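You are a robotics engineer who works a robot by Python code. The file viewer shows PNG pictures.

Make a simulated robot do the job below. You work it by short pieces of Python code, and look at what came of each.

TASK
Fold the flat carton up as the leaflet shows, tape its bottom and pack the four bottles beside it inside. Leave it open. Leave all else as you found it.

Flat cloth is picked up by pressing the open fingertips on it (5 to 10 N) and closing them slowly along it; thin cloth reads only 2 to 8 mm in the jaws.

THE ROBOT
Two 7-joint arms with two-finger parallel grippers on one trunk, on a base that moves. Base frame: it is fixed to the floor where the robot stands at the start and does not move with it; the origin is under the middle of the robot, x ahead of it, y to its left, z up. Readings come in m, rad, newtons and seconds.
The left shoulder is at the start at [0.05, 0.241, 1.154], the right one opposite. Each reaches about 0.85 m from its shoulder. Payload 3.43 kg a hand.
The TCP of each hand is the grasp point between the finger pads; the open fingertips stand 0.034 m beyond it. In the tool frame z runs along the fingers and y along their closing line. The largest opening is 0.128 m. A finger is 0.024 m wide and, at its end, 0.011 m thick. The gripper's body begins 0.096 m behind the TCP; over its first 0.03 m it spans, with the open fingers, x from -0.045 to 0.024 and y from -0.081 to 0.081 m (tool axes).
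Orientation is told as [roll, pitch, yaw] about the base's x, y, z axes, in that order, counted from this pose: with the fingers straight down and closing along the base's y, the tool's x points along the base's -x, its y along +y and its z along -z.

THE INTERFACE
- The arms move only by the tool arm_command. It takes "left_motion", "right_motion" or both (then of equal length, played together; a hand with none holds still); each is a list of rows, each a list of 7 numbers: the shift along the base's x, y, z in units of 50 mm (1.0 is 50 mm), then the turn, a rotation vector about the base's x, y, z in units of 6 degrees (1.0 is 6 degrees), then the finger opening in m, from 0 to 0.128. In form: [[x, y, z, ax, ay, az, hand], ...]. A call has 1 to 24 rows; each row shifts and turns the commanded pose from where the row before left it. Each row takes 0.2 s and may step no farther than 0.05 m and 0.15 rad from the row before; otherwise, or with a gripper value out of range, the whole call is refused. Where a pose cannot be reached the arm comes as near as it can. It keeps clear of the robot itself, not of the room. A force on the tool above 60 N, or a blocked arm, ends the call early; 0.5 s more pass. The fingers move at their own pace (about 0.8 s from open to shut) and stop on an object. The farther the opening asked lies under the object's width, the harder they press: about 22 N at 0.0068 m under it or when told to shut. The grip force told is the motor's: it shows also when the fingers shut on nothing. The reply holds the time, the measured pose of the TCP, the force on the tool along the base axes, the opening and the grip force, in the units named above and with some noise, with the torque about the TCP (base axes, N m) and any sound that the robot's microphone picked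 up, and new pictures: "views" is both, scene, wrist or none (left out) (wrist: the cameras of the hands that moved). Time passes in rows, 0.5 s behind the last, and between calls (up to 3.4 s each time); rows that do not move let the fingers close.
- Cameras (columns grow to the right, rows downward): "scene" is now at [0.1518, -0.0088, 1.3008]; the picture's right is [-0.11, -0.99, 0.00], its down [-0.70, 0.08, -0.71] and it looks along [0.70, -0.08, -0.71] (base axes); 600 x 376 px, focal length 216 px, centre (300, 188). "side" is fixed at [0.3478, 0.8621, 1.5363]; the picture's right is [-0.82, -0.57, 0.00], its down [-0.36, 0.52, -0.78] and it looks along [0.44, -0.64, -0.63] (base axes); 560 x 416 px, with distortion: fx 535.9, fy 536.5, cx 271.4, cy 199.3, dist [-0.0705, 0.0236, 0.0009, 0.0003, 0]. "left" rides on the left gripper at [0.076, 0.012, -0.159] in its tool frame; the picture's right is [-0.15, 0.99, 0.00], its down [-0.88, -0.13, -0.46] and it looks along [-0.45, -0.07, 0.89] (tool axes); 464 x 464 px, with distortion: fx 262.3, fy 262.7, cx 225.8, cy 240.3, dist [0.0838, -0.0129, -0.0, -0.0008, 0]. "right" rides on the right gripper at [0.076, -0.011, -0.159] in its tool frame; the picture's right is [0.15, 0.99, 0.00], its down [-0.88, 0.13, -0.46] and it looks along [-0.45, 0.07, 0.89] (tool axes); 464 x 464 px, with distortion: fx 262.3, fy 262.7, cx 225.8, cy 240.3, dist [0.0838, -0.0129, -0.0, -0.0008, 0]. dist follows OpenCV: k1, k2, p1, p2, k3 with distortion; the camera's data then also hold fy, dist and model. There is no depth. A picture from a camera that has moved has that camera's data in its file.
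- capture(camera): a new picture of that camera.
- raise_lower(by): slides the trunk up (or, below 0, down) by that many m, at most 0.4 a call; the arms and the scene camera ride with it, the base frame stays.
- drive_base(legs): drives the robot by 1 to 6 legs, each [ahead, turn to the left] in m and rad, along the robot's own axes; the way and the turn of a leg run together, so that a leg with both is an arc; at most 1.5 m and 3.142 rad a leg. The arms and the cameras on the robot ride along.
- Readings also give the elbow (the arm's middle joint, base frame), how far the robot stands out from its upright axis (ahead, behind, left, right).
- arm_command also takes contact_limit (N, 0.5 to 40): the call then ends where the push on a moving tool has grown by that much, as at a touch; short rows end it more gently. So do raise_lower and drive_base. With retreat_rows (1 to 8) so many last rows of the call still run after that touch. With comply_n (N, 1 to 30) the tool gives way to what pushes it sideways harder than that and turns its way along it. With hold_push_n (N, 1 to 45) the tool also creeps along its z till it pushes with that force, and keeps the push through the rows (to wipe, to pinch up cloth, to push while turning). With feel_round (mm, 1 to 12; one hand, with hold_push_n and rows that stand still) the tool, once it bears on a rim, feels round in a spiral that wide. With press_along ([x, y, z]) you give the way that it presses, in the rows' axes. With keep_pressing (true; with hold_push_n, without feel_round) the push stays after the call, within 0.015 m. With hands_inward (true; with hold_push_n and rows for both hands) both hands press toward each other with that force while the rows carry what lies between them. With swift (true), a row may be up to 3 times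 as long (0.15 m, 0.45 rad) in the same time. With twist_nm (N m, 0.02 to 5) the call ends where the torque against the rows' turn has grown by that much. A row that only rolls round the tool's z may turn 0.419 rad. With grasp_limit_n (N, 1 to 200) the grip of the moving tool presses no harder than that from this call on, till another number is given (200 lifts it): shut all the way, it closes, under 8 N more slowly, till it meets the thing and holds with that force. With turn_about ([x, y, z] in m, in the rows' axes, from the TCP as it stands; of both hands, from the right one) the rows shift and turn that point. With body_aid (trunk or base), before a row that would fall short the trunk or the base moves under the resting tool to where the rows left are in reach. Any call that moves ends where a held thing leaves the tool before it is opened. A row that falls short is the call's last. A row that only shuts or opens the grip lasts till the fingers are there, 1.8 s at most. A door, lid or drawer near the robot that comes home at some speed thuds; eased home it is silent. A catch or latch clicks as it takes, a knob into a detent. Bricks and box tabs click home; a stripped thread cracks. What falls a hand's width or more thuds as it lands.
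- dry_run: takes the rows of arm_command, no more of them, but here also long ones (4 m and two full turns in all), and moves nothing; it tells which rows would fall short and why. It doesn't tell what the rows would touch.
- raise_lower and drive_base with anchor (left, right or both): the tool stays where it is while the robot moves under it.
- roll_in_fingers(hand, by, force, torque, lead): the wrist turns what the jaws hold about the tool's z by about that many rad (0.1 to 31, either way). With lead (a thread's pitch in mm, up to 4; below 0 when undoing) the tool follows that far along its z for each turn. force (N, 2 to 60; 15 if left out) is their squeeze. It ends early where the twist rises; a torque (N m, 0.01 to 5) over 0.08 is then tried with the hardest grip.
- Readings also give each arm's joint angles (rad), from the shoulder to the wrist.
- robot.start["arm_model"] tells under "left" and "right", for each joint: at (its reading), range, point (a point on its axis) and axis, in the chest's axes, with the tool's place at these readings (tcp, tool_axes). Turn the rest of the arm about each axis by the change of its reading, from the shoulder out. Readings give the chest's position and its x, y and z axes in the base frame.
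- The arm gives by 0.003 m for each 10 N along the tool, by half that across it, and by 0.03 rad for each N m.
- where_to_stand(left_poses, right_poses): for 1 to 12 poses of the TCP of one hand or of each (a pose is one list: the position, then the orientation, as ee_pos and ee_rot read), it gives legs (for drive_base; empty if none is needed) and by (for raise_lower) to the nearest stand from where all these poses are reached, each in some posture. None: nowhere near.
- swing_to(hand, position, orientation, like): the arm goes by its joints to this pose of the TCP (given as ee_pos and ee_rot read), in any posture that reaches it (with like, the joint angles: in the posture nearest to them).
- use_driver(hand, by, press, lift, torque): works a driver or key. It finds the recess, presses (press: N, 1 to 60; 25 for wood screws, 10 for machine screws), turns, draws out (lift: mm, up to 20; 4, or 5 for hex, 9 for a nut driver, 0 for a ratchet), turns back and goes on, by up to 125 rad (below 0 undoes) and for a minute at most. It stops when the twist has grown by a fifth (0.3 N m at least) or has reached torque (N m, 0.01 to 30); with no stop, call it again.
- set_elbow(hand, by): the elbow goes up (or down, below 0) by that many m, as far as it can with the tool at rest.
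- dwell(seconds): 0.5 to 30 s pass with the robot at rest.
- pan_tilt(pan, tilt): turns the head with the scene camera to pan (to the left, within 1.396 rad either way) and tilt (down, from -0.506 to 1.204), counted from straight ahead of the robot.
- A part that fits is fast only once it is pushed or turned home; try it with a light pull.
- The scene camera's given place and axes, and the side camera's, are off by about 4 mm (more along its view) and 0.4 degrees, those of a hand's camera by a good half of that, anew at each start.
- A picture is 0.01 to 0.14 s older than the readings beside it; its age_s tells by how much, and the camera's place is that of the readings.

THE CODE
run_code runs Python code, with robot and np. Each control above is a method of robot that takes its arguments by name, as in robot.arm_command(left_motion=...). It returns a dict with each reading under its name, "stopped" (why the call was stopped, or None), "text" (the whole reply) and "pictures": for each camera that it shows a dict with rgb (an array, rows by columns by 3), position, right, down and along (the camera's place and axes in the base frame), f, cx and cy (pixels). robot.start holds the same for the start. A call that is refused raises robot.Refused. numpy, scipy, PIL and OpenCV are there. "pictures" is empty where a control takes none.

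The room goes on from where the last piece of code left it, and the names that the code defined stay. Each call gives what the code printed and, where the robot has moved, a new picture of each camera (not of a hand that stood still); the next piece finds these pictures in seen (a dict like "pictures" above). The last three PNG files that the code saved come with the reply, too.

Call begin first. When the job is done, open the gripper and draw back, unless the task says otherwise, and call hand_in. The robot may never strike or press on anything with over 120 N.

Request:
begin()

```text
The code runs in /workdir/runs/start0.
time: 0.0
left_ee_pos: [0.4311, 0.0931, 1.1217]
left_ee_rot: [0.0, 0.0, 0.003]
left_wrist_force: [0.1, -0.3, -0.4]
left_wrist_torque: [-0.02, -0.02, -0.02]
left_grip_width: 0.1281
left_gripper_force: 0.0
left_joint angles: [2.073, 0.447, -1.588, 1.588, -1.108, 1.758, -1.96]
left_elbow: [0.304, 0.3555, 1.2923]
right_ee_pos: [0.3187, -0.193, 1.0675]
right_ee_rot: [-0.001, -0.001, 0.001]
right_wrist_force: [0.1, -0.4, -0.5]
right_wrist_torque: [0.01, -0.04, -0.03]
right_grip_width: 0.1282
right_gripper_force: 0.2
right_joint angles: [1.967, 0.916, -1.447, 2.208, -1.11, 1.768, -1.789]
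right_elbow: [0.2393, -0.4749, 1.2362]
trunk travel left (down, up): [-0.325, 0.076]
robot x, y, heading: [0.0019, -0.0021, 0.001]
stands out: [0.476, 0.28, 0.416, 0.537]
chest position: [0.0001, -0.0001, 1.1539]
chest axes: [[1.0, 0.0, 0.0], [0.0, 1.0, 0.0], [0.0, 0.0, 1.0]]
head pan, tilt: [-0.106, 0.784]
at 0 s; pictures: scene, right, left, side
```

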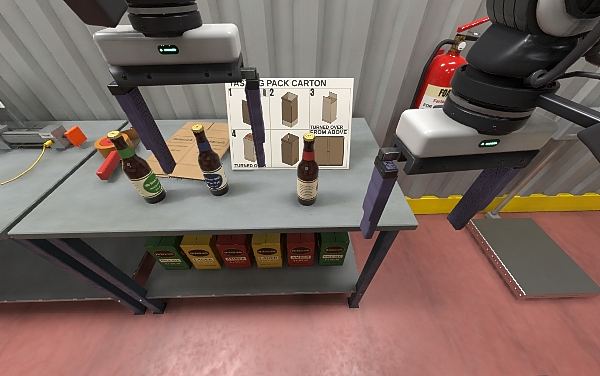

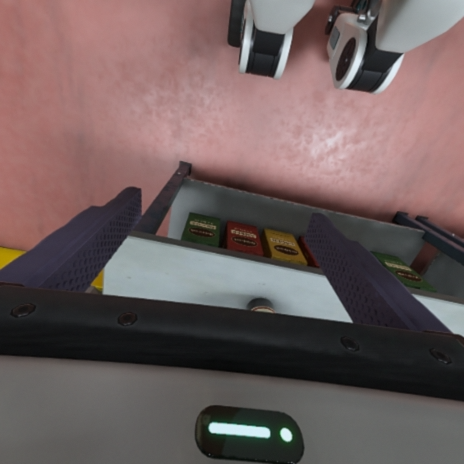

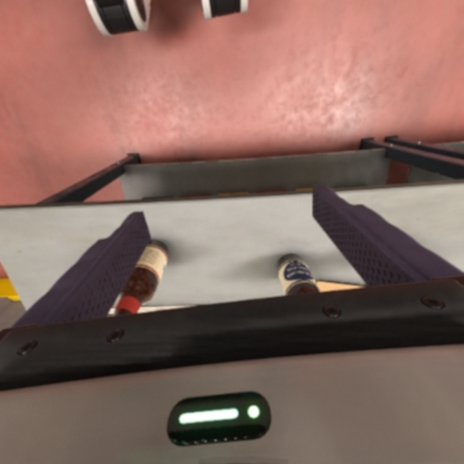

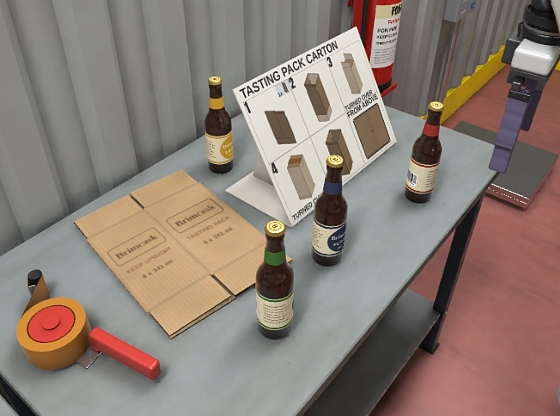

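```python
import cv2, os
from PIL import Image
print(robot.start.keys())
for k,v in robot.start['pictures'].items():
    print(k,{a:(b if a!='rgb' else b.shape) for a,b in v.items()})
print(robot.start['arm_model'])
def save(img,name,crop=None,s=3):
    if isinstance(img,dict): img=img['rgb']
    if crop is not None:
        x0,y0,x1,y1=crop; img=img[y0:y1,x0:x1]
    img=cv2.resize(np.ascontiguousarray(img),None,fx=s,fy=s,interpolation=cv2.INTER_CUBIC)
    Image.fromarray(img).save(name)
P=robot.start['pictures']
save(P['side'],'a.png',(220,10,420,240),5)
save(P['scene'],'b.png',(210,65,370,180),7)
save(P['side'],'c.png',(0,150,300,400),4)
```

```text
dict_keys(['stopped', 'text', 'time', 'left_ee_pos', 'left_ee_rot', 'left_wrist_force', 'left_wrist_torque', 'left_grip_width', 'left_gripper_force', 'left_joint angles', 'left_elbow', 'right_ee_pos', 'right_ee_rot', 'right_wrist_force', 'right_wrist_torque', 'right_grip_width', 'right_gripper_force', 'right_joint angles', 'right_elbow', 'trunk travel left (down, up)', 'robot x, y, heading', 'stands out', 'chest position', 'chest axes', 'head pan, tilt', 'pictures', 'arm_model'])
scene {'position': array([ 0.1518, -0.0088,  1.3008]), 'right': array([-0.1065, -0.9943,  0.    ]), 'down': array([-0.7018,  0.0752, -0.7084]), 'along': array([ 0.7044, -0.0754, -0.7058]), 'f': 216.4, 'cx': 300.0, 'cy': 188.0, 'age_s': 0.09, 'rgb': (376, 600, 3)}
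right {'position': array([ 0.2415, -0.2044,  1.225 ]), 'right': array([-1.456e-01,  9.893e-01, -1.000e-04]), 'down': array([0.88  , 0.1296, 0.457 ]), 'along': array([ 0.4521,  0.0664, -0.8895]), 'f': 262.3, 'cx': 225.8, 'cy': 240.3, 'fy': 262.7, 'dist': array([ 0.0838, -0.0129, -0.    , -0.0008,  0.    ]), 'model': 'radial', 'age_s': 0.099, 'rgb': (464, 464, 3)}
left {'position': array([0.3536, 0.1037, 1.2803]), 'right': array([1.451e-01, 9.894e-01, 8.000e-04]), 'down': array([ 0.8801, -0.1295,  0.4567]), 'along': array([ 0.4521, -0.0655, -0.8896]), 'f': 262.3, 'cx': 225.8, 'cy': 240.3, 'fy': 262.7, 'dist': array([ 0.0838, -0.0129, -0.    , -0.0008,  0.    ]), 'model': 'radial', 'age_s': 0.099, 'rgb': (464, 464, 3)}
side {'position': array([0.3478, 0.8621, 1.5363]), 'right': array([-0.8242, -0.5663,  0.    ]), 'down': array([-0.3556,  0.5175, -0.7783]), 'along': array([ 0.4408, -0.6415, -0.6278]), 'f': 535.9, 'cx': 271.4, 'cy': 199.3, 'fy': 536.5, 'dist': array([-0.0705,  0.0236,  0.0009,  0.0003,  0.    ]), 'model': 'radial', 'age_s': 0.09, 'rgb': (416, 560, 3)}
{'left': {'at': [2.07432, 0.4475, -1.58808, 1.58773, -1.10881, 1.7572, -1.96], 'range': [[-1.15192, 2.96706], [-0.40143, 2.56563], [-2.56563, 2.56563], [0.03491, 2.51327], [-2.86234, 2.86234], [-2.00713, 2.00713], [-3.00197, 3.00197]], 'point': [[0.05, 0.1768, 0.0], [0.05, 0.2412, 0.0], [0.1234, 0.2814, 0.0405], [0.3025, 0.3573, 0.1387], [0.3544, 0.2784, 0.1653], [0.4306, 0.093, 0.2033], [0.4306, 0.093, 0.1483]], 'axis': [[0.0, -1.0, 0.0], [-0.4825, 0.0, 0.8759], [-0.7897, -0.4327, -0.435], [0.4758, 0.0156, -0.8794], [-0.3738, 0.9086, -0.1862], [0.9248, 0.3805, 0.0002], [-0.0006, 0.0008, 1.0]], 'slides': [False, False, False, False, False, False, False], 'tcp': [0.4307, 0.0928, -0.0327], 'tool_axes': [[-1.0, -0.001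, -0.0006], [-0.001, 1.0, -0.0008], [0.0006, -0.0008, -1.0]]}, 'right': {'at': [1.96629, 0.91682, -1.44705, 2.20714, -1.10951, 1.76837, -1.78914], 'range': [[-1.15192, 2.96706], [-0.40143, 2.56563], [-2.56563, 2.56563], [0.03491, 2.51327], [-2.86234, 2.86234], [-2.00713, 2.00713], [-3.00197, 3.00197]], 'point': [[0.05, -0.1767, 0.0], [0.05, -0.2411, 0.0], [0.1022, -0.315, 0.0218], [0.2376, -0.4751, 0.081], [0.2751, -0.3888, 0.1086], [0.3185, -0.1935, 0.1487], [0.3185, -0.1935, 0.0937]], 'axis': [[0.0, -1.0, 0.0], [0.3853, 0.0, -0.9228], [0.5614, -0.7936, 0.2344], [-0.4728, -0.0751, 0.878], [0.2126, 0.9572, 0.1964], [-0.9762, 0.2168, -0.0001], [0.0001, 0.0001, -1.0]], 'slides': [False, False, False, False, False, False, False], 'tcp': [0.3185, -0.1935, -0.0873], 'tool_axes': [[-1.0, 0.0002, -0.0001], [0.0002, 1.0, 0.0001], [0.0001, 0.0001, -1.0]]}}
at 0 s; pictures: a.png, b.png, c.png
```

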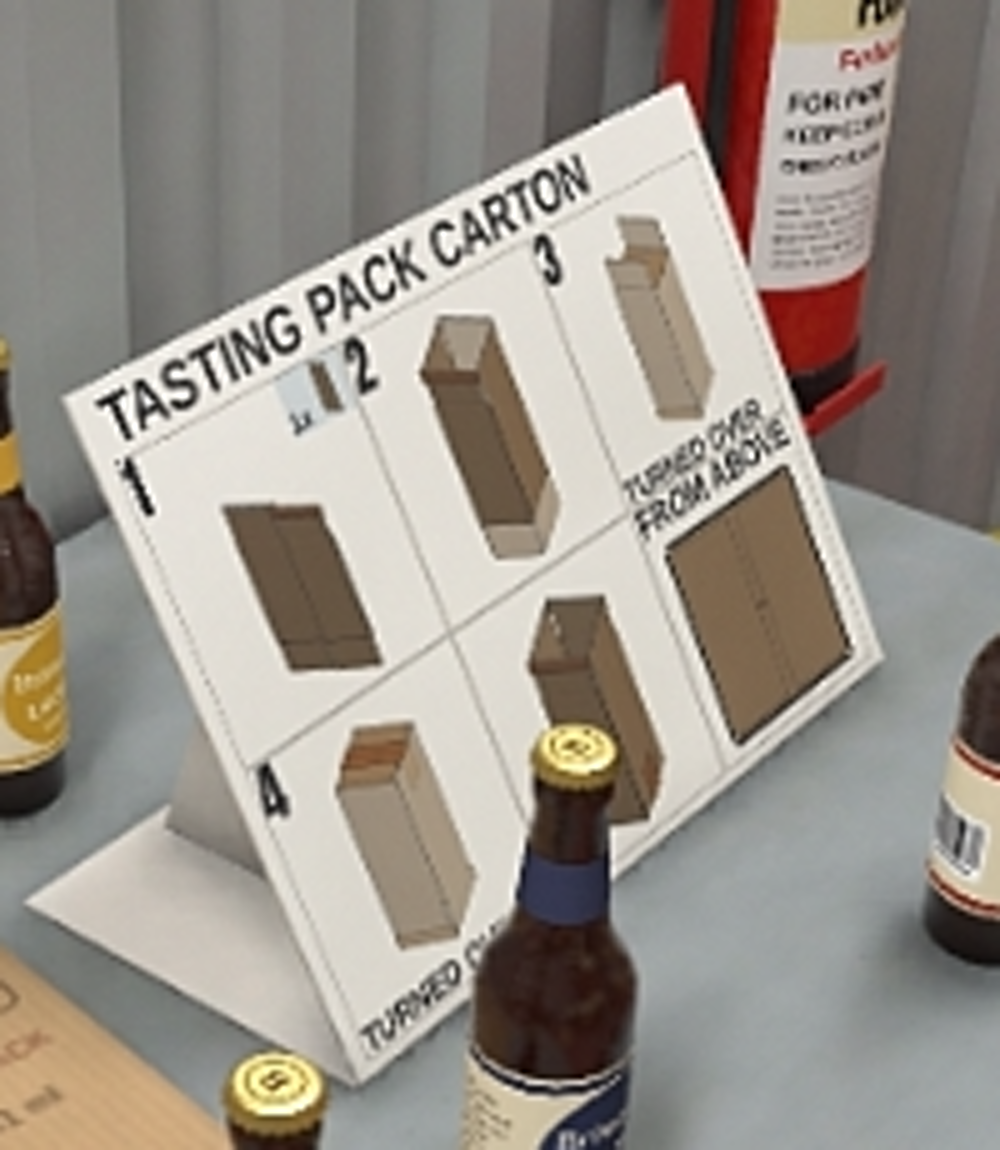

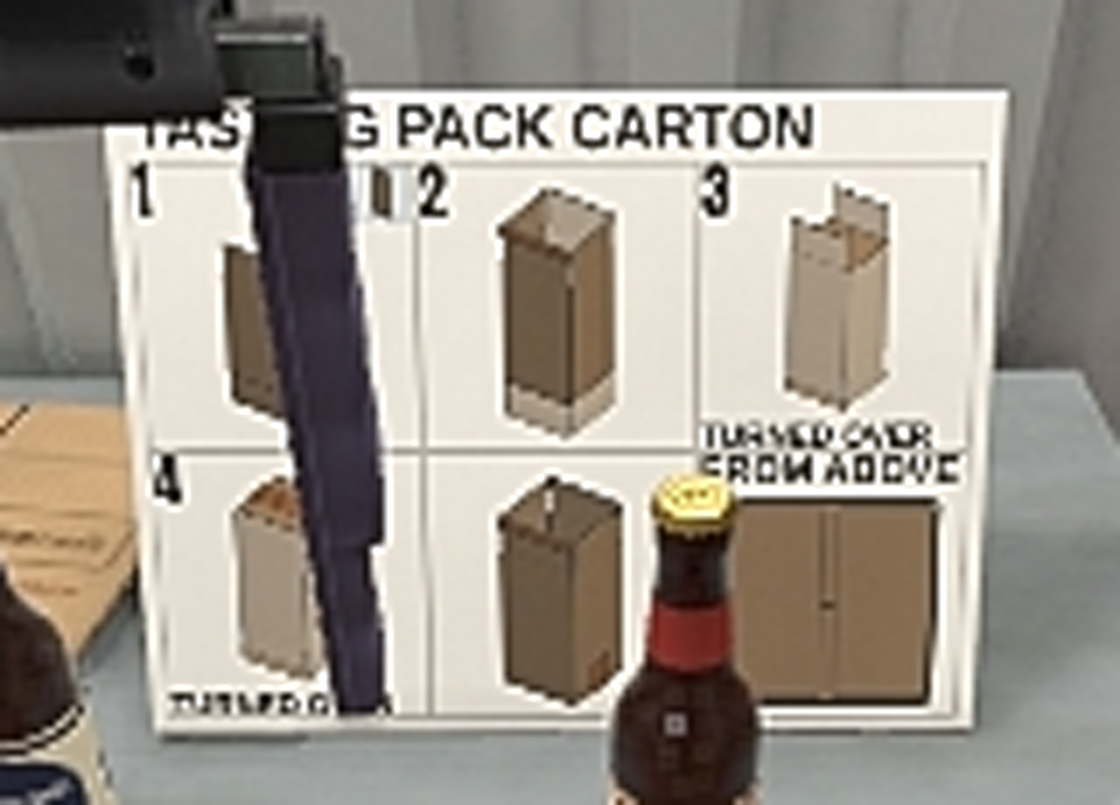

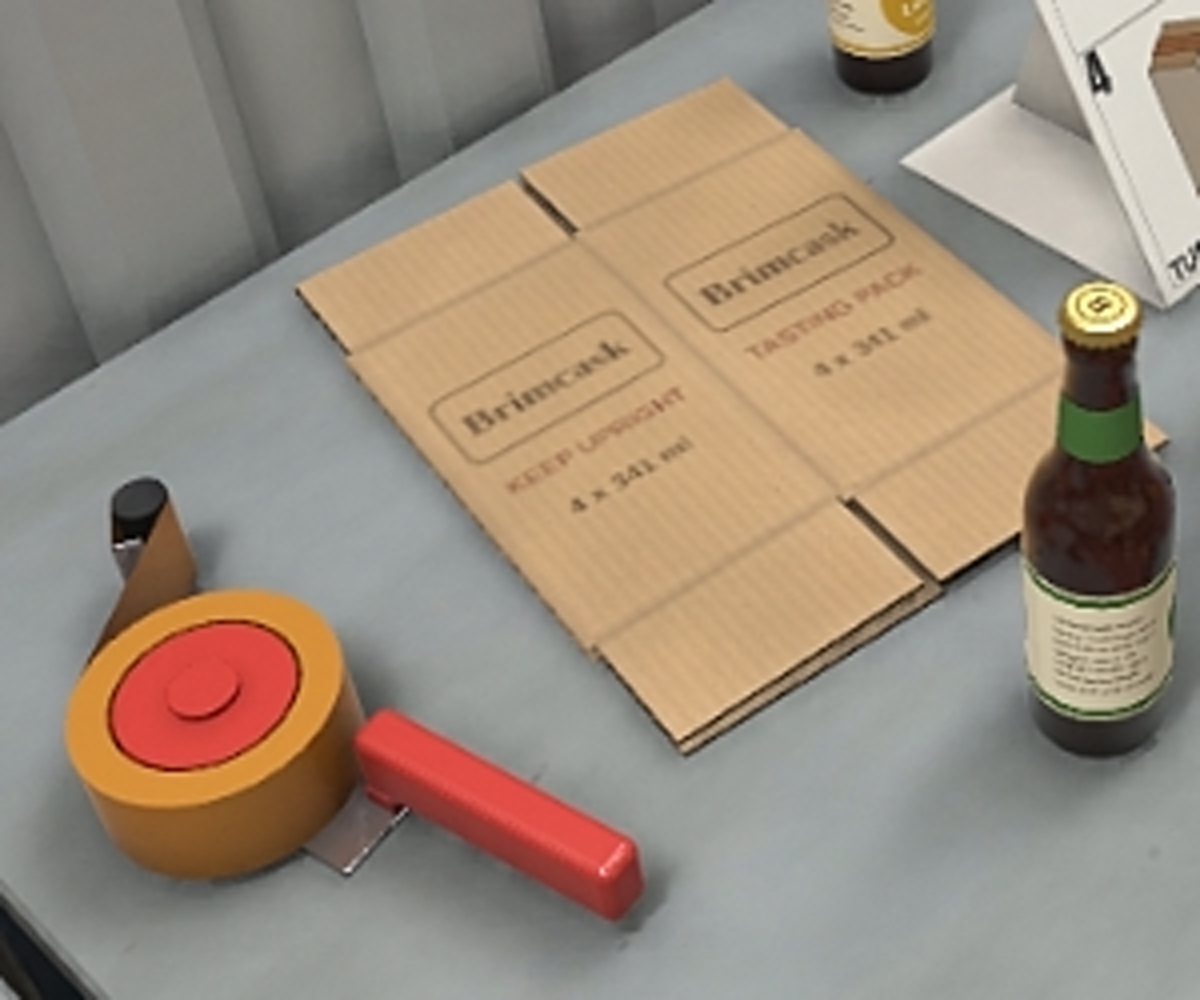

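```python
from scipy.spatial.transform import Rotation as Rot
np.set_printoptions(precision=4,suppress=True,linewidth=150)
def Kd(c):
    K=np.array([[c['f'],0,c['cx']],[0,c.get('fy',c['f']),c['cy']],[0,0,1.]])
    d=np.array(c.get('dist',np.zeros(5)),float)
    return K,d
def ray(c,u,v):
    K,d=Kd(c)
    p=cv2.undistortPointsIter(np.array([[[u,v]]],float),K,d,None,None,(cv2.TERM_CRITERIA_COUNT|cv2.TERM_CRITERIA_EPS,50,1e-9))[0,0]
    r=p[0]*np.array(c['right'])+p[1]*np.array(c['down'])+np.array(c['along'])
    return np.array(c['position']),r/np.linalg.norm(r)
def onz(c,u,v,z):
    o,r=ray(c,u,v); return o+r*(z-o[2])/r[2]
def onplane(c,u,v,p0,n):
    o,r=ray(c,u,v); n=np.array(n,float); return o+r*((np.array(p0)-o)@n)/(r@n)
def proj(c,p):
    p=np.atleast_2d(np.array(p,float))-np.array(c['position'])
    q=np.stack([p@c['right'],p@c['down'],p@c['along']],1)
    K,d=Kd(c)
    return cv2.projectPoints(q,np.zeros(3),np.zeros(3),K,d)[0][:,0].squeeze()
def tri(*obs):
    A=np.zeros((3,3));b=np.zeros(3);rs=[]
    for c,u,v in obs:
        o,r=ray(c,u,v);M=np.eye(3)-np.outer(r,r);A+=M;b+=M@o;rs.append((o,M))
    p=np.linalg.solve(A,b)
    return p,np.array([np.linalg.norm(M@(p-o)) for o,M in rs])
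def grid(c,name,crop=None,s=3,step=20,pts=None):
    img=c['rgb'] if isinstance(c,dict) else c
    H,W=img.shape[:2]
    x0,y0,x1,y1=crop if crop else (0,0,W,H)
    x0=max(0,int(x0));y0=max(0,int(y0));x1=min(W,int(x1));y1=min(H,int(y1))
    im=cv2.resize(np.ascontiguousarray(img[y0:y1,x0:x1]),None,fx=s,fy=s,interpolation=cv2.INTER_CUBIC)
    f=lambda u,v:(int(round((u-x0+.5)*s-.5)),int(round((v-y0+.5)*s-.5)))
    if step:
        for x in range(-(-x0//step)*step,x1,step):
            a=f(x,0)[0]; cv2.line(im,(a,0),(a,8),(255,255,0),1); cv2.putText(im,str(x),(a-10,20),0,0.4,(255,255,0),1)
            for y in range(-(-y0//step)*step,y1,step):
                cv2.circle(im,f(x,y),1,(0,255,255),-1)
        for y in range(-(-y0//step)*step,y1,step):
            a=f(0,y)[1]; cv2.line(im,(0,a),(8,a),(255,255,0),1); cv2.putText(im,str(y),(10,a+4),0,0.4,(255,255,0),1)
    if pts is not None:
        for i,q in enumerate(np.atleast_2d(proj(c,pts))):
            if np.all(np.abs(q)<3000):
                cv2.drawMarker(im,f(*q),(255,0,255),cv2.MARKER_CROSS,9,1)
    Image.fromarray(im).save(name)
sc,sd=P['scene'],P['side']
print('red cap',tri((sc,309,136),(sd,435,105)))
print('blue cap',tri((sc,198,128),(sd,335,160.5)))
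print('green cap',tri((sc,114,134),(sd,275,227)))
print('leaf TR',tri((sc,353.5,77.5),(sd,356,26.5)))
print('leaf BR',tri((sc,349,169),(sd,396.5,141)))
print('leaf BL',tri((sc,232,169.5),(sd,291,227)))
print('table FR',tri((sc,417,225),(sd,497,172)))
grid(sc,'a.png',(0,90,240,260),5)
grid(sd,'b.png',None,2)
```

```text
red cap (array([ 0.6062, -0.0802,  1.0245]), array([0.0034, 0.0034]))
blue cap (array([0.676 , 0.1953, 1.0227]), array([0.003, 0.003]))
green cap (array([0.6645, 0.3905, 1.0243]), array([0.0027, 0.0027]))
leaf TR (array([ 0.8784, -0.2619,  1.0639]), array([0.0043, 0.0043]))
leaf BR (array([ 0.7284, -0.248 ,  0.8065]), array([0.0047, 0.0047]))
leaf BL (array([0.7738, 0.1688, 0.803 ]), array([0.0044, 0.0044]))
table FR (array([ 0.5078, -0.4193,  0.7201]), array([0.0129, 0.0129]))
at 0 s; pictures: a.png, b.png
```

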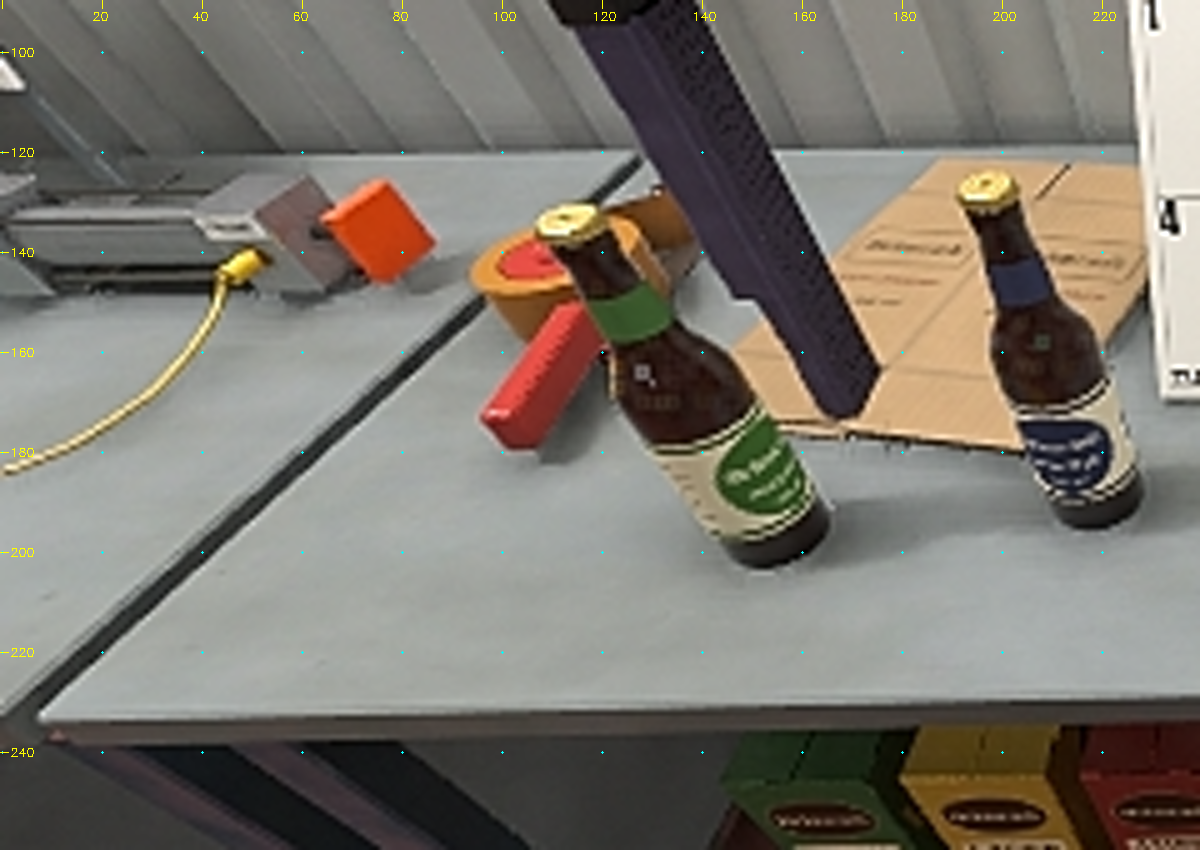

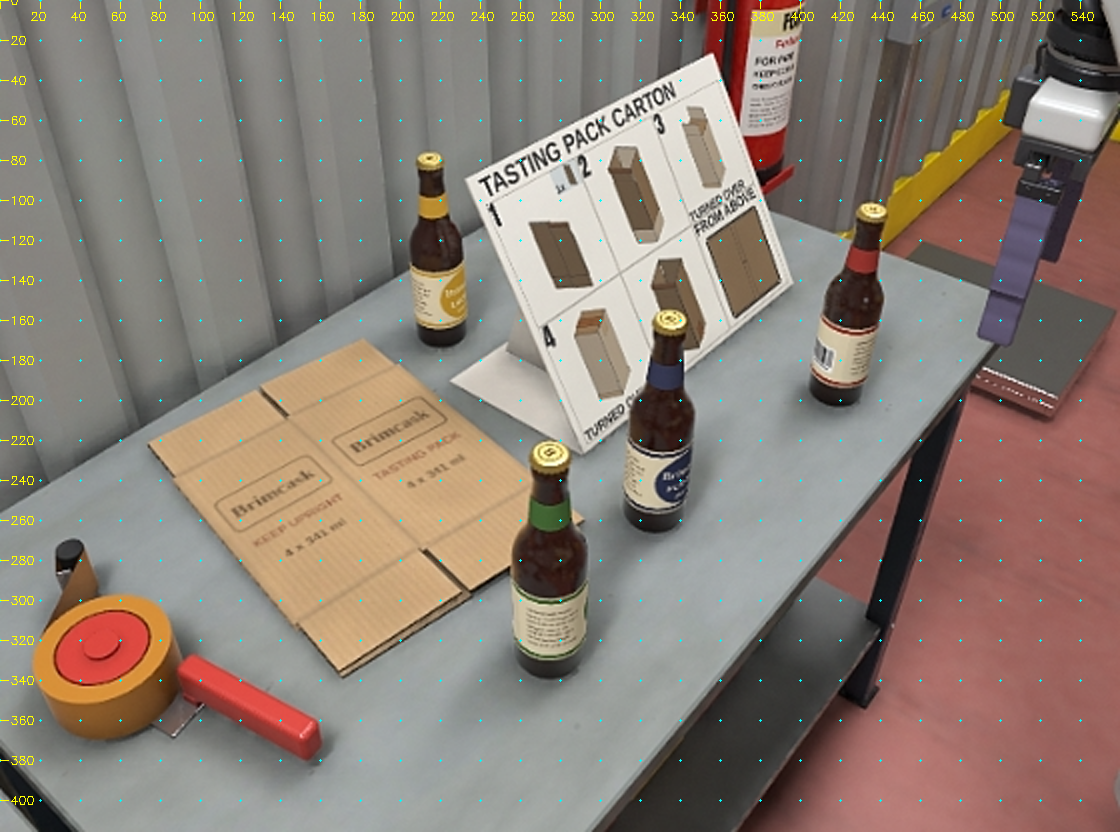

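```python
ZT=0.80
for n,(u,v) in dict(FL=(7,233.5),FR=(417,223),BL=(128,119.5),BR=(364,118)).items(): print(n,onz(sc,u,v,ZT))
for n,(u,v) in dict(c_topL=(74,222),c_topM=(130,194),c_topR=(181,169),c_botL=(170,336),c_botM=(234,297),c_botR=(292,260),crTopL=(87,238),crTopM=(143.5,208),crTopR=(200,182),crBotL=(148,312),crBotM=(212,274)).items(): print(n,onz(sd,u,v,ZT+.006))
print('yellow',onz(sd,214.5,80,1.024))
print('leaf base',onz(sd,225,190,ZT), 'leaf TL',onz(sd,233,89,1.064))
print('roll',onz(sd,50,323,ZT+.06),'roller',onz(sd,35,275,ZT+.06),'handle',onz(sd,95,332,ZT+.04),onz(sd,156,365,ZT+.04))
def topdown(c,z,name,xr=(0.45,1.3),yr=(-0.45,0.95),res=0.00125):
    ys=np.arange(yr[1],yr[0],-res); xs=np.arange(xr[1],xr[0],-res)
    X,Y=np.meshgrid(xs,ys,indexing='ij')
    pts=np.stack([X,Y,np.full_like(X,z)],-1).reshape(-1,3)
    p=pts-c['position']; q=np.stack([p@c['right'],p@c['down'],p@c['along']],1)
    K,d=Kd(c); x=q[:,0]/q[:,2];y=q[:,1]/q[:,2];r2=x*x+y*y
    k=1+d[0]*r2+d[1]*r2*r2
    u=K[0,0]*(x*k+2*d[2]*x*y+d[3]*(r2+2*x*x))+K[0,2]; v=K[1,1]*(y*k+d[2]*(r2+2*y*y)+2*d[3]*x*y)+K[1,2]
    bad=(q[:,2]<=0)|(r2>3); u[bad]=-10; v[bad]=-10
    im=cv2.remap(c['rgb'],u.reshape(X.shape).astype(np.float32),v.reshape(X.shape).astype(np.float32),cv2.INTER_CUBIC)
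    st=0.1 if (xr[1]-xr[0])>0.45 else (0.05 if (xr[1]-xr[0])>0.25 else 0.02)
    for xx in np.arange(np.ceil(xr[0]/st)*st,xr[1],st):
        r=int(round((xr[1]-xx)/res)); cv2.putText(im,'%.2f'%xx,(2,r+4),0,0.4,(255,255,0),1)
        for yy in np.arange(np.ceil(yr[0]/st)*st,yr[1],st):
            cc=int(round((yr[1]-yy)/res)); cv2.drawMarker(im,(cc,r),(0,255,255),cv2.MARKER_CROSS,5,1)
    for yy in np.arange(np.ceil(yr[0]/st)*st,yr[1],st):
        cc=int(round((yr[1]-yy)/res)); cv2.putText(im,'%.2f'%yy,(cc-15,12),0,0.4,(255,255,0),1)
    Image.fromarray(im).save(name)
topdown(sd,ZT,'a.png'); topdown(sc,ZT,'b.png')
```

```text
FL [0.5625 0.7451 0.8   ]
FR [ 0.4774 -0.3756  0.8   ]
BL [1.2034 0.7099 0.8   ]
BR [ 1.0973 -0.4225  0.8   ]
c_topL [1.1568 0.4104 0.806 ]
c_topM [1.1286 0.2773 0.806 ]
c_topR [1.0989 0.1426 0.806 ]
c_botL [0.795  0.5082 0.806 ]
c_botM [0.7591 0.3807 0.806 ]
c_botR [0.724  0.2453 0.806 ]
crTopL [1.0959 0.4274 0.806 ]
crTopM [1.0691 0.2949 0.806 ]
crTopR [1.0292 0.156  0.806 ]
crBotL [0.8609 0.4926 0.806 ]
crBotM [0.8266 0.3599 0.806 ]
yellow [1.0343 0.0757 1.024 ]
leaf base [0.9691 0.1412 0.8   ] leaf TL [0.9276 0.1467 1.064 ]
roll [0.9352 0.6258 0.86  ] roller [1.0423 0.5748 0.86  ] handle [0.8781 0.5881 0.84  ] [0.7552 0.5764 0.84  ]
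at 0 s; pictures: a.png, b.png
```

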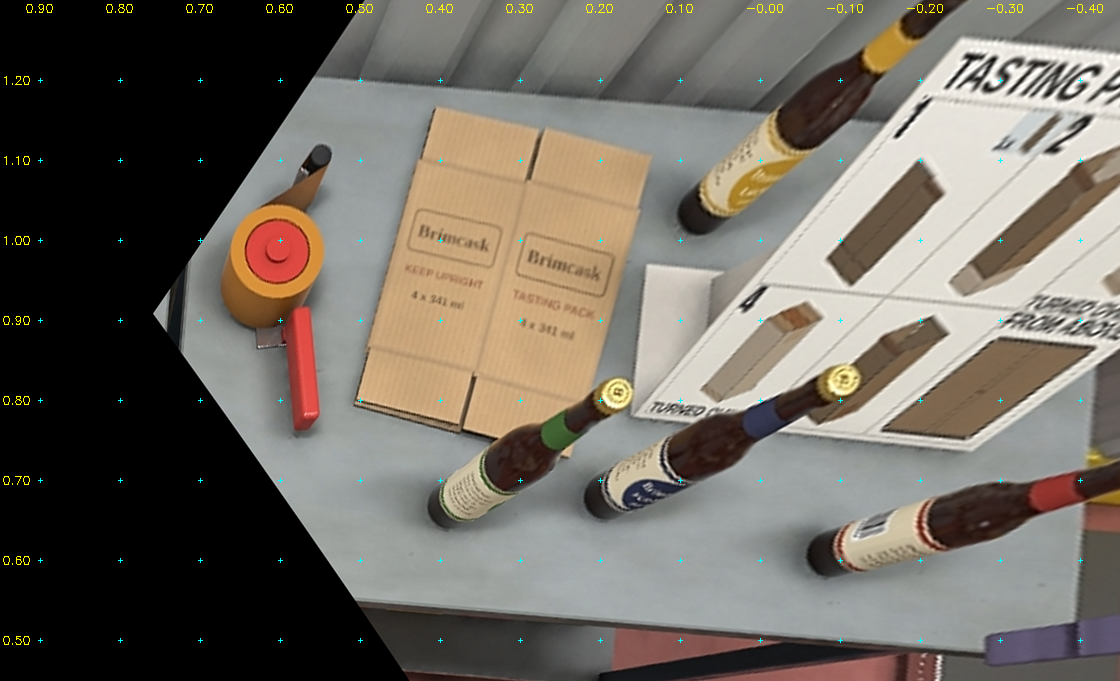

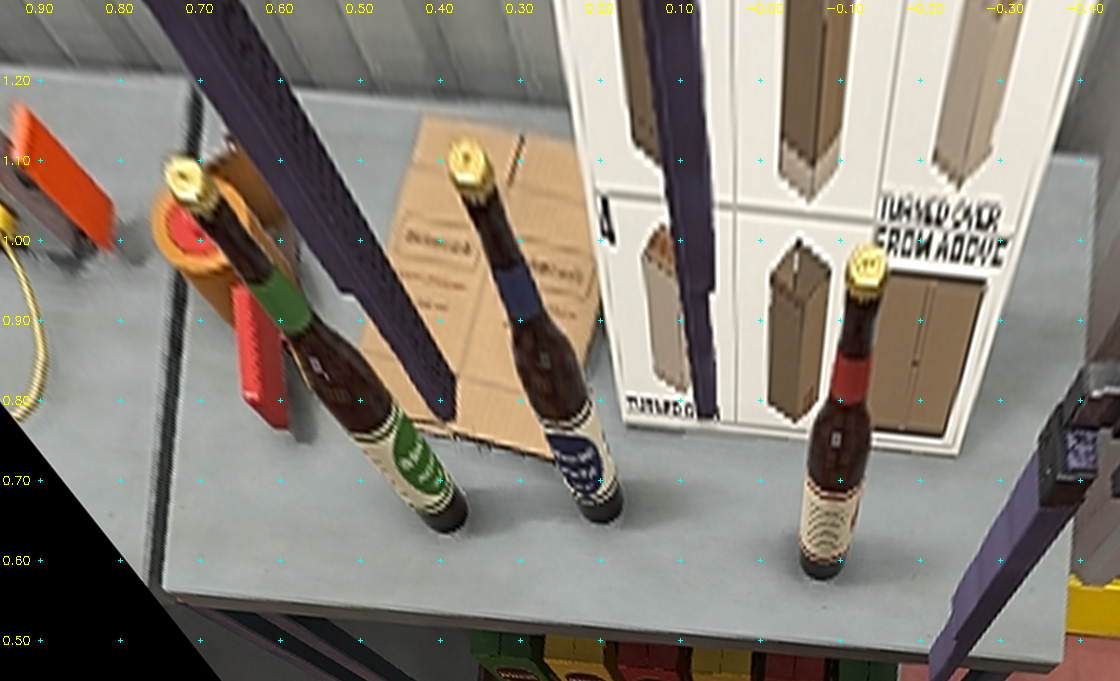

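```python
R0=np.diag([-1.,1,-1])
S=dict(robot.start)
def upd(r):
    global S
    for k,v in r.items():
        if k!='pictures': S[k]=v
    return r
def rpy2R(r): return Rot.from_euler('xyz',r).as_matrix()@R0
def R2rpy(R): return Rot.from_matrix(R@R0.T).as_euler('xyz')
def pose(h): return np.array(S[h+'_ee_pos'],float),rpy2R(S[h+'_ee_rot'])
def unit(v): v=np.array(v,float); return v/np.linalg.norm(v)
def frame(z,y=None,x=None):
    z=unit(z)
    if y is not None:
        y=np.array(y,float); y=unit(y-z*(y@z)); x=np.cross(y,z)
    else:
        x=np.array(x,float); x=unit(x-z*(x@z)); y=np.cross(z,x)
    return np.stack([x,y,z],1)
def rot(ax,deg): return Rot.from_rotvec(unit(ax)*np.radians(deg)).as_matrix()
G={'left':0.128,'right':0.128}
def st(h=None):
    for h in ([h] if h else ['left','right']):
        print(h,'p',np.array(S[h+'_ee_pos']),'rpy',np.round(np.degrees(S[h+'_ee_rot']),1),'F',S[h+'_wrist_force'],'T',S[h+'_wrist_torque'],'w',S[h+'_grip_width'],'gf',S[h+'_gripper_force'],'q',np.round(S[h+'_joint angles'],2))
def extra(r):
    keys=('time','left_','right_','trunk travel','robot x','stands out','chest','head pan')
    ls=[l for l in r['text'].split('\n') if l.strip() and not l.startswith(keys)]
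    if ls: print('  >>',' | '.join(ls))
def mkrows(h,wps,v=0.03,w=0.12,start=None,n=None):
    p,R=start if start is not None else pose(h); g=G[h]; rows=[]
    for i,wp in enumerate(wps):
        p1=p if wp[0] is None else np.array(wp[0],float)
        R1=R if len(wp)<2 or wp[1] is None else wp[1]
        if len(wp)>2 and wp[2] is not None: g=wp[2]
        rv=Rot.from_matrix(R1@R.T).as_rotvec(); d=p1-p
        k=max(1,int(np.ceil(np.linalg.norm(d)/v-1e-6)),int(np.ceil(np.linalg.norm(rv)/w-1e-6)))
        if n is not None: k=n[i]
        rows+= [list(d/k/0.05)+list(np.degrees(rv)/k/6)+[g]]*k
        p,R=p1,R1
    return [[float(x) for x in r] for r in rows]
def run(left=None,right=None,quiet=False,**kw):
    N=max(len(left or []),len(right or []))
    if left and right:
        left=left+[[0]*6+[left[-1][6]]]*(N-len(left)); right=right+[[0]*6+[right[-1][6]]]*(N-len(right))
    for i in range(0,N,24):
        a={}
        if left: a['left_motion']=left[i:i+24]; G['left']=a['left_motion'][-1][6]
        if right: a['right_motion']=right[i:i+24]; G['right']=a['right_motion'][-1][6]
        r=upd(robot.arm_command(**a,**kw))
        extra(r)
        if r['stopped']: print('STOPPED',r['stopped']); break
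    if not quiet:
        if left: st('left')
        if right: st('right')
    return r
def go(h,p=None,R=None,g=None,v=0.03,w=0.12,**kw): return run(**{h:mkrows(h,[(p,R,g)],v,w)},**kw)
def path(h,wps,v=0.03,w=0.12,**kw): return run(**{h:mkrows(h,wps,v,w)},**kw)
def rel(h,d,v=0.03,g=None,**kw): return go(h,pose(h)[0]+np.array(d),None,g,v,**kw)
def grip(h,g,n=1,**kw): return run(**{h:[[0,0,0,0,0,0,g]]*n},**kw)
def cap(c):
    r=robot.capture(camera=c); return r['pictures'][c]
def dry(h,wps,v=0.1,w=0.3):
    r=robot.dry_run(**{h+'_motion':mkrows(h,wps,v,w)}); print(r['text']); return r
r=upd(robot.pan_tilt(pan=0.0,tilt=1.2)); save(r['pictures']['scene'],'a.png',None,2)
r=upd(robot.pan_tilt(pan=1.0,tilt=0.9)); save(r['pictures']['scene'],'b.png',None,2)
print(r['text'])
```

```text
time: 3.0
left_ee_pos: [0.4311, 0.0931, 1.1217]
left_ee_rot: [0.0, 0.0, 0.003]
left_wrist_force: [0.8, -0.6, 0.0]
left_wrist_torque: [-0.01, 0.05, -0.01]
left_grip_width: 0.1281
left_gripper_force: 0.1
left_joint angles: [2.073, 0.447, -1.588, 1.588, -1.108, 1.758, -1.96]
left_elbow: [0.304, 0.3555, 1.2923]
right_ee_pos: [0.3187, -0.193, 1.0675]
right_ee_rot: [-0.001, -0.001, 0.001]
right_wrist_force: [0.0, -0.2, 0.7]
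right_wrist_torque: [0.01, -0.02, -0.01]
right_grip_width: 0.1282
right_gripper_force: 0.1
right_joint angles: [1.967, 0.916, -1.447, 2.208, -1.11, 1.768, -1.789]
right_elbow: [0.2393, -0.4749, 1.2362]
trunk travel left (down, up): [-0.325, 0.076]
robot x, y, heading: [0.0019, -0.0021, 0.001]
stands out: [0.476, 0.28, 0.416, 0.537]
chest position: [0.0001, -0.0001, 1.1539]
chest axes: [[1.0, 0.0, 0.0], [0.0, 1.0, 0.0], [0.0, 0.0, 1.0]]
head pan, tilt: [0.998, 0.901]
at 3 s; pictures: scene, side, a.png, b.png
```

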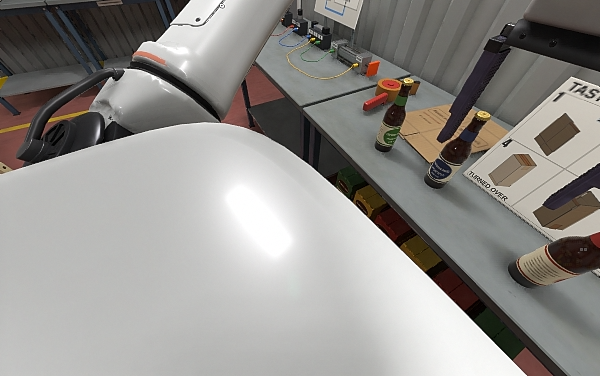

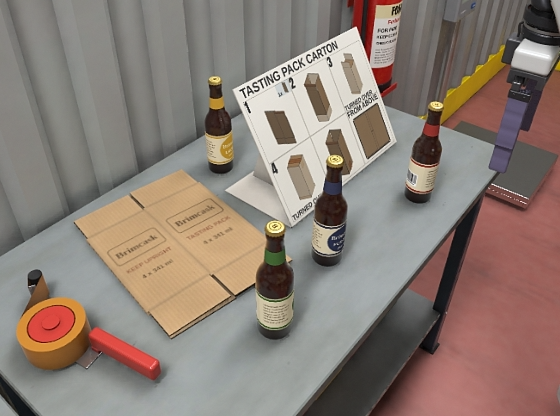

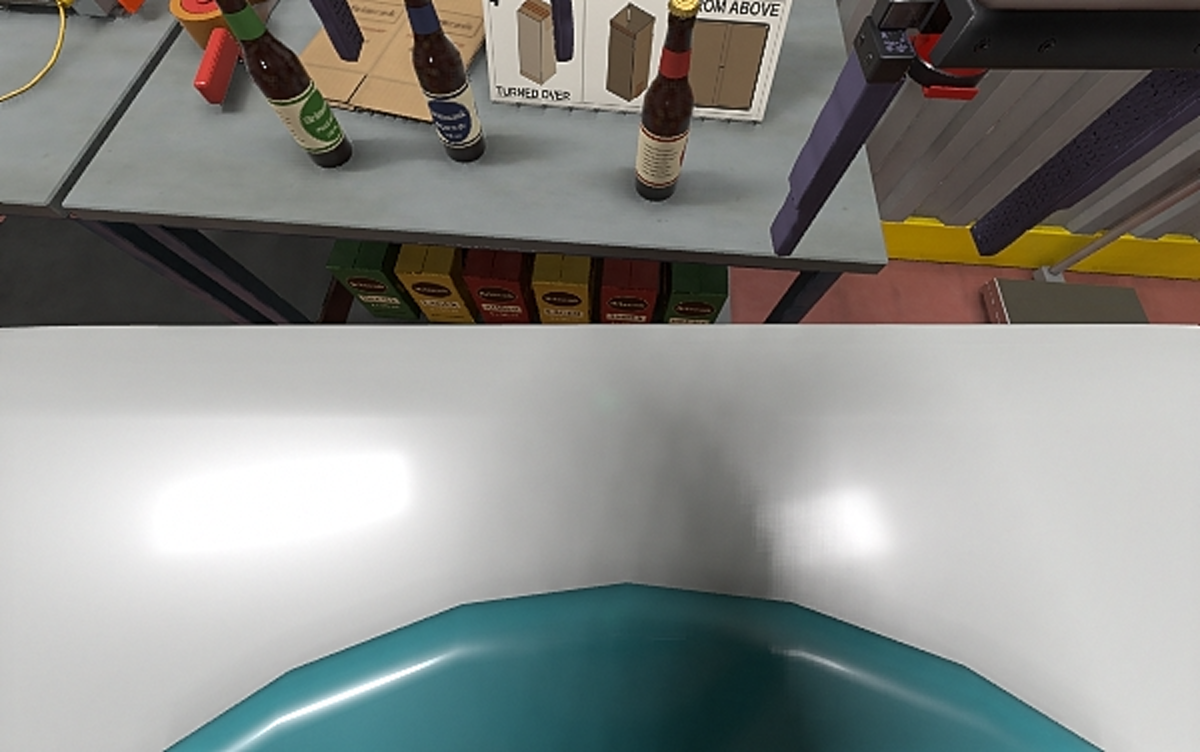

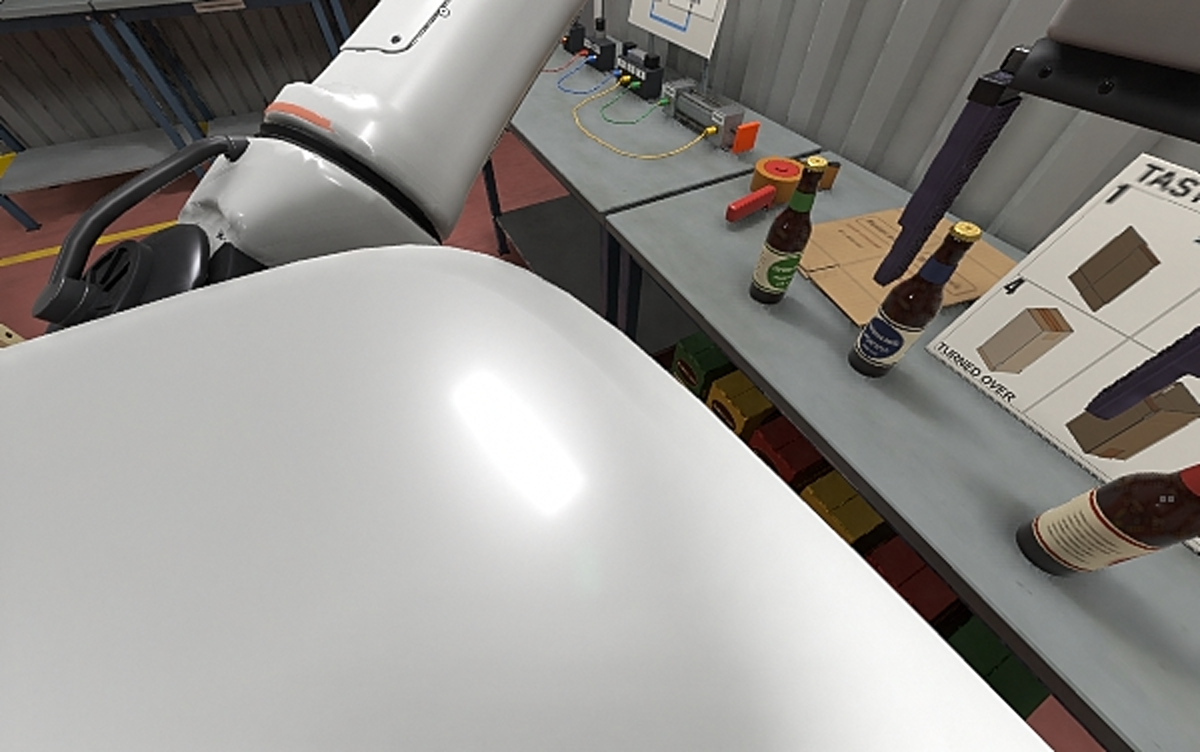

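```python
AM=robot.start['arm_model']
def fk(h,q,chest=None,axes=None):
    m=AM[h]; R=np.eye(3); t=np.zeros(3); pts=[];axs=[]
    for i in range(7):
        a=unit(m['axis'][i]); p=np.array(m['point'][i])
        pts.append(R@p+t); axs.append(R@a)
        Ri=Rot.from_rotvec(a*(q[i]-m['at'][i])).as_matrix()
        t=R@(p-Ri@p)+t; R=R@Ri
    c=np.array(S['chest position'] if chest is None else chest); A=np.array(S['chest axes'] if axes is None else axes).T
    return c+A@(R@np.array(m['tcp'])+t), A@R@np.array(m['tool_axes']).T, c+np.array(pts)@A.T, np.array(axs)@A.T
def ik(h,p,R,q0=None,chest=None,axes=None,it=80,margin=0.05):
    q=np.array(S[h+'_joint angles'] if q0 is None else q0,float); rg=np.array(AM[h]['range'])
    for _ in range(it):
        pp,RR,pts,axs=fk(h,q,chest,axes)
        e=np.r_[np.array(p)-pp,0.25*Rot.from_matrix(R@RR.T).as_rotvec()]
        if np.linalg.norm(e)<2e-4: break
        J=np.vstack([np.cross(axs,pp-pts).T,0.25*axs.T])
        act=np.ones(7)
        for _ in range(3):
            Ja=J*act; dq=Ja.T@np.linalg.solve(Ja@Ja.T+4e-4*np.eye(6),e)
            hit=((q<=rg[:,0]+margin+1e-6)&(dq<0))|((q>=rg[:,1]-margin-1e-6)&(dq>0))
            if not hit.any(): break
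            act[hit]=0
        dq*=min(1,0.3/max(1e-9,np.abs(dq).max()))
        q=np.clip(q+dq,rg[:,0]+margin,rg[:,1]-margin)
    return q,np.linalg.norm(e)
print(fk('right',S['right_joint angles'])[0])
upd(robot.pan_tilt(pan=0.0,tilt=0.7))
Rr=rot([0,1,0],-35)@R0
print(Rr)
run(left=mkrows('left',[([0.43,0.3,1.2],R0)]),right=mkrows('right',[([0.45,-0.15,1.2],Rr),([0.70,-0.06,1.12],Rr)]))
c=cap('right'); save(c['rgb'][::-1,::-1],'a.png',(0,150,464,464),3)
```

```text
[ 0.3186 -0.1934  1.0667]
[[-0.8192  0.      0.5736]
 [ 0.      1.      0.    ]
 [-0.5736  0.     -0.8192]]
  >> left joints allow a turn about the tool's z of: [0.524, -5.585] | right joints allow a turn about the tool's z of: [5.411, -0.524]
left p [0.4317 0.2988 1.1987] rpy [ 0.  -0.1  0.2] F [-0.1, 0.6, -0.5] T [0.02, -0.03, -0.02] w 0.1281 gf 0.2 q [ 2.42  0.83 -1.89  1.48 -1.03  1.94 -2.48]
right p [ 0.6998 -0.0616  1.1167] rpy [ -0.2 -34.7   0.1] F [-0.6, -0.5, -0.1] T [-0.01, 0.0, 0.01] w 0.1282 gf 0.1 q [ 1.86  0.11 -1.56  0.88 -1.8   1.35 -2.35]
at 8 s; pictures: scene, right, left, side, a.png
```

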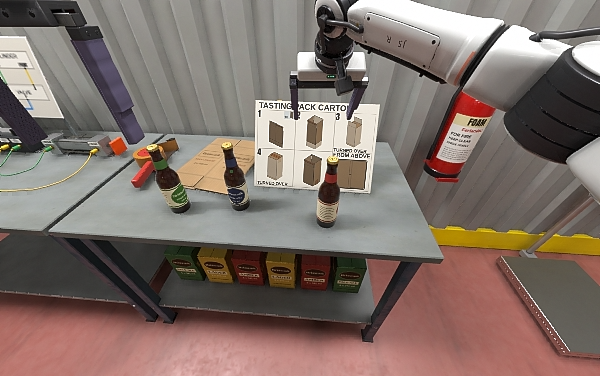

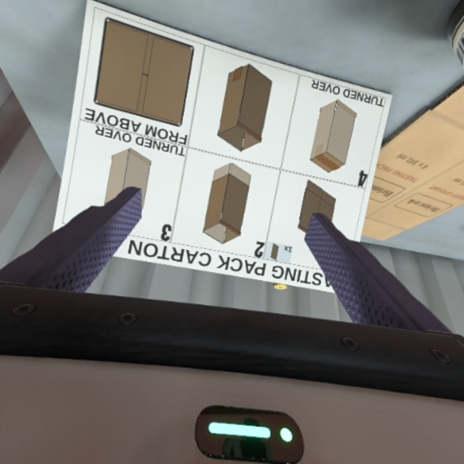

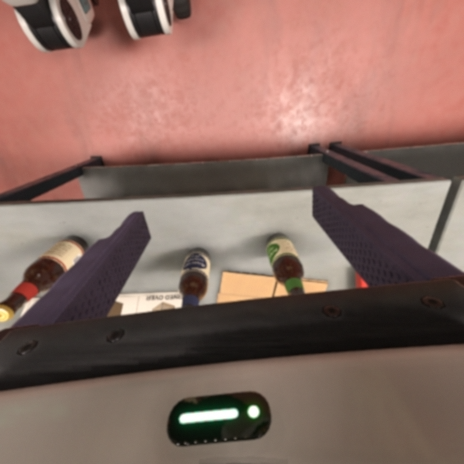

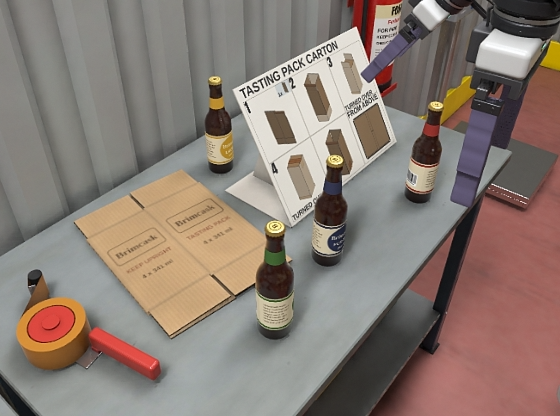

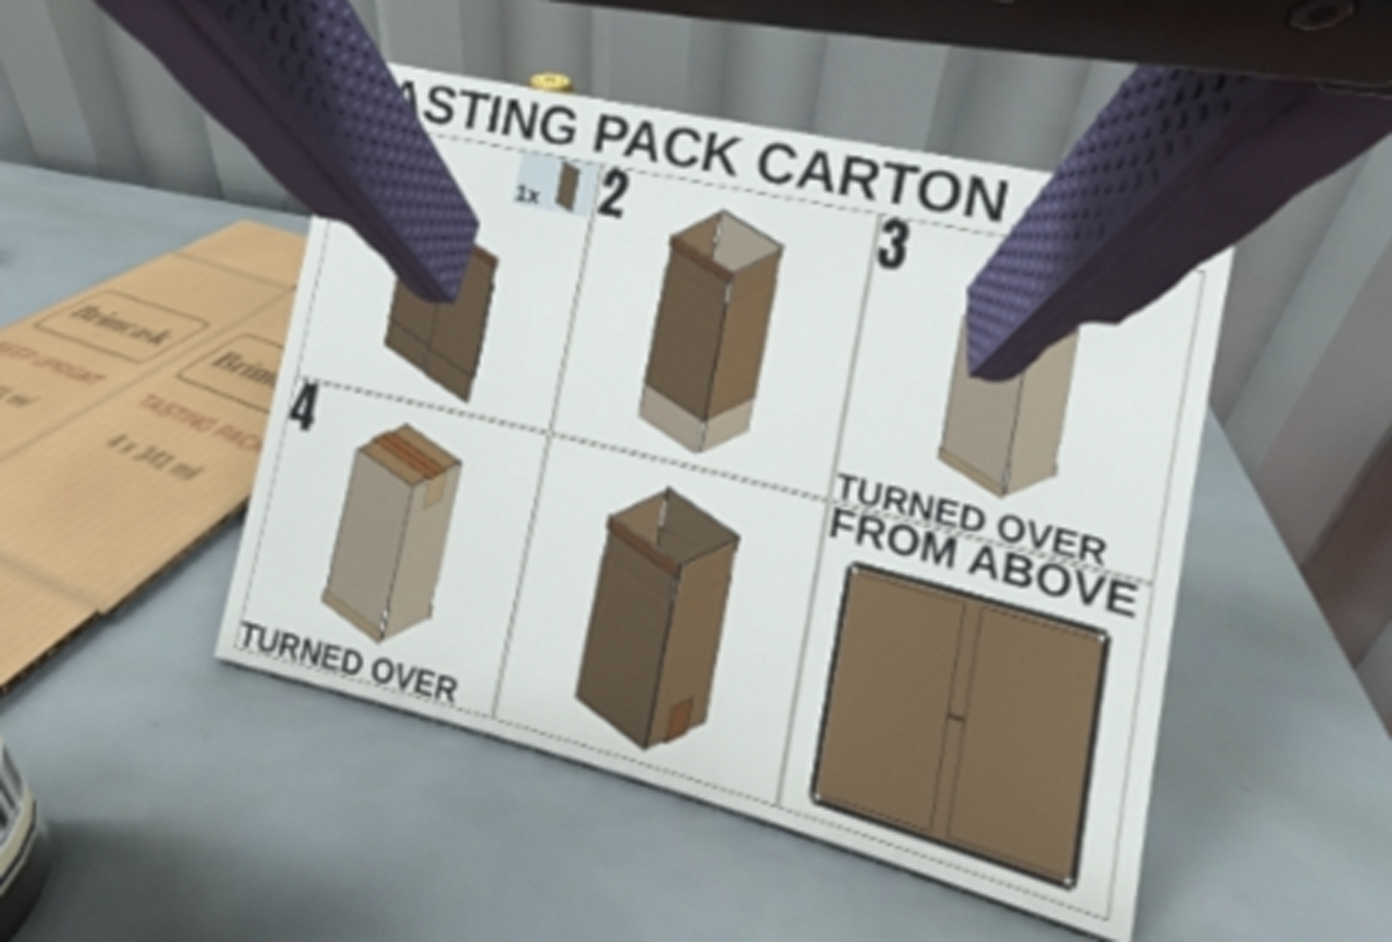

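```python
def rectify(c,p0,ex,ey,w,h,res):
    a=np.arange(0,w,res); b=np.arange(0,h,res); A,B=np.meshgrid(a,b)
    pts=np.array(p0)+A[...,None]*np.array(ex)+B[...,None]*np.array(ey)
    uv=proj(c,pts.reshape(-1,3)).reshape(A.shape+(2,)).astype(np.float32)
    return cv2.remap(c['rgb'],uv[...,0],uv[...,1],cv2.INTER_CUBIC)
go('right',[0.72,-0.06,1.14],rot([0,1,0],-48)@R0)
c2=cap('right')
TL=np.array([0.927,0.15,1.064]);TR=np.array([0.8784,-0.2619,1.0639]);BL=np.array([0.7738,0.1688,0.803])
ex=unit(TR-TL);ey=unit(BL-TL)
Image.fromarray(rectify(c2,TL,ex,ey,0.43,0.31,0.0003)).save('a.png')
```

```text
>> right joints allow a turn about the tool's z of: [5.585, -0.873]
right p [ 0.7207 -0.06    1.1393] rpy [  0.3 -48.4  -0.4] F [0.4, 0.5, -0.1] T [0.01, -0.01, 0.0] w 0.1282 gf 0.0 q [ 1.87  0.19 -1.61  1.07 -1.99  1.2  -2.16]
at 9 s; pictures: scene, right, side, a.png
```

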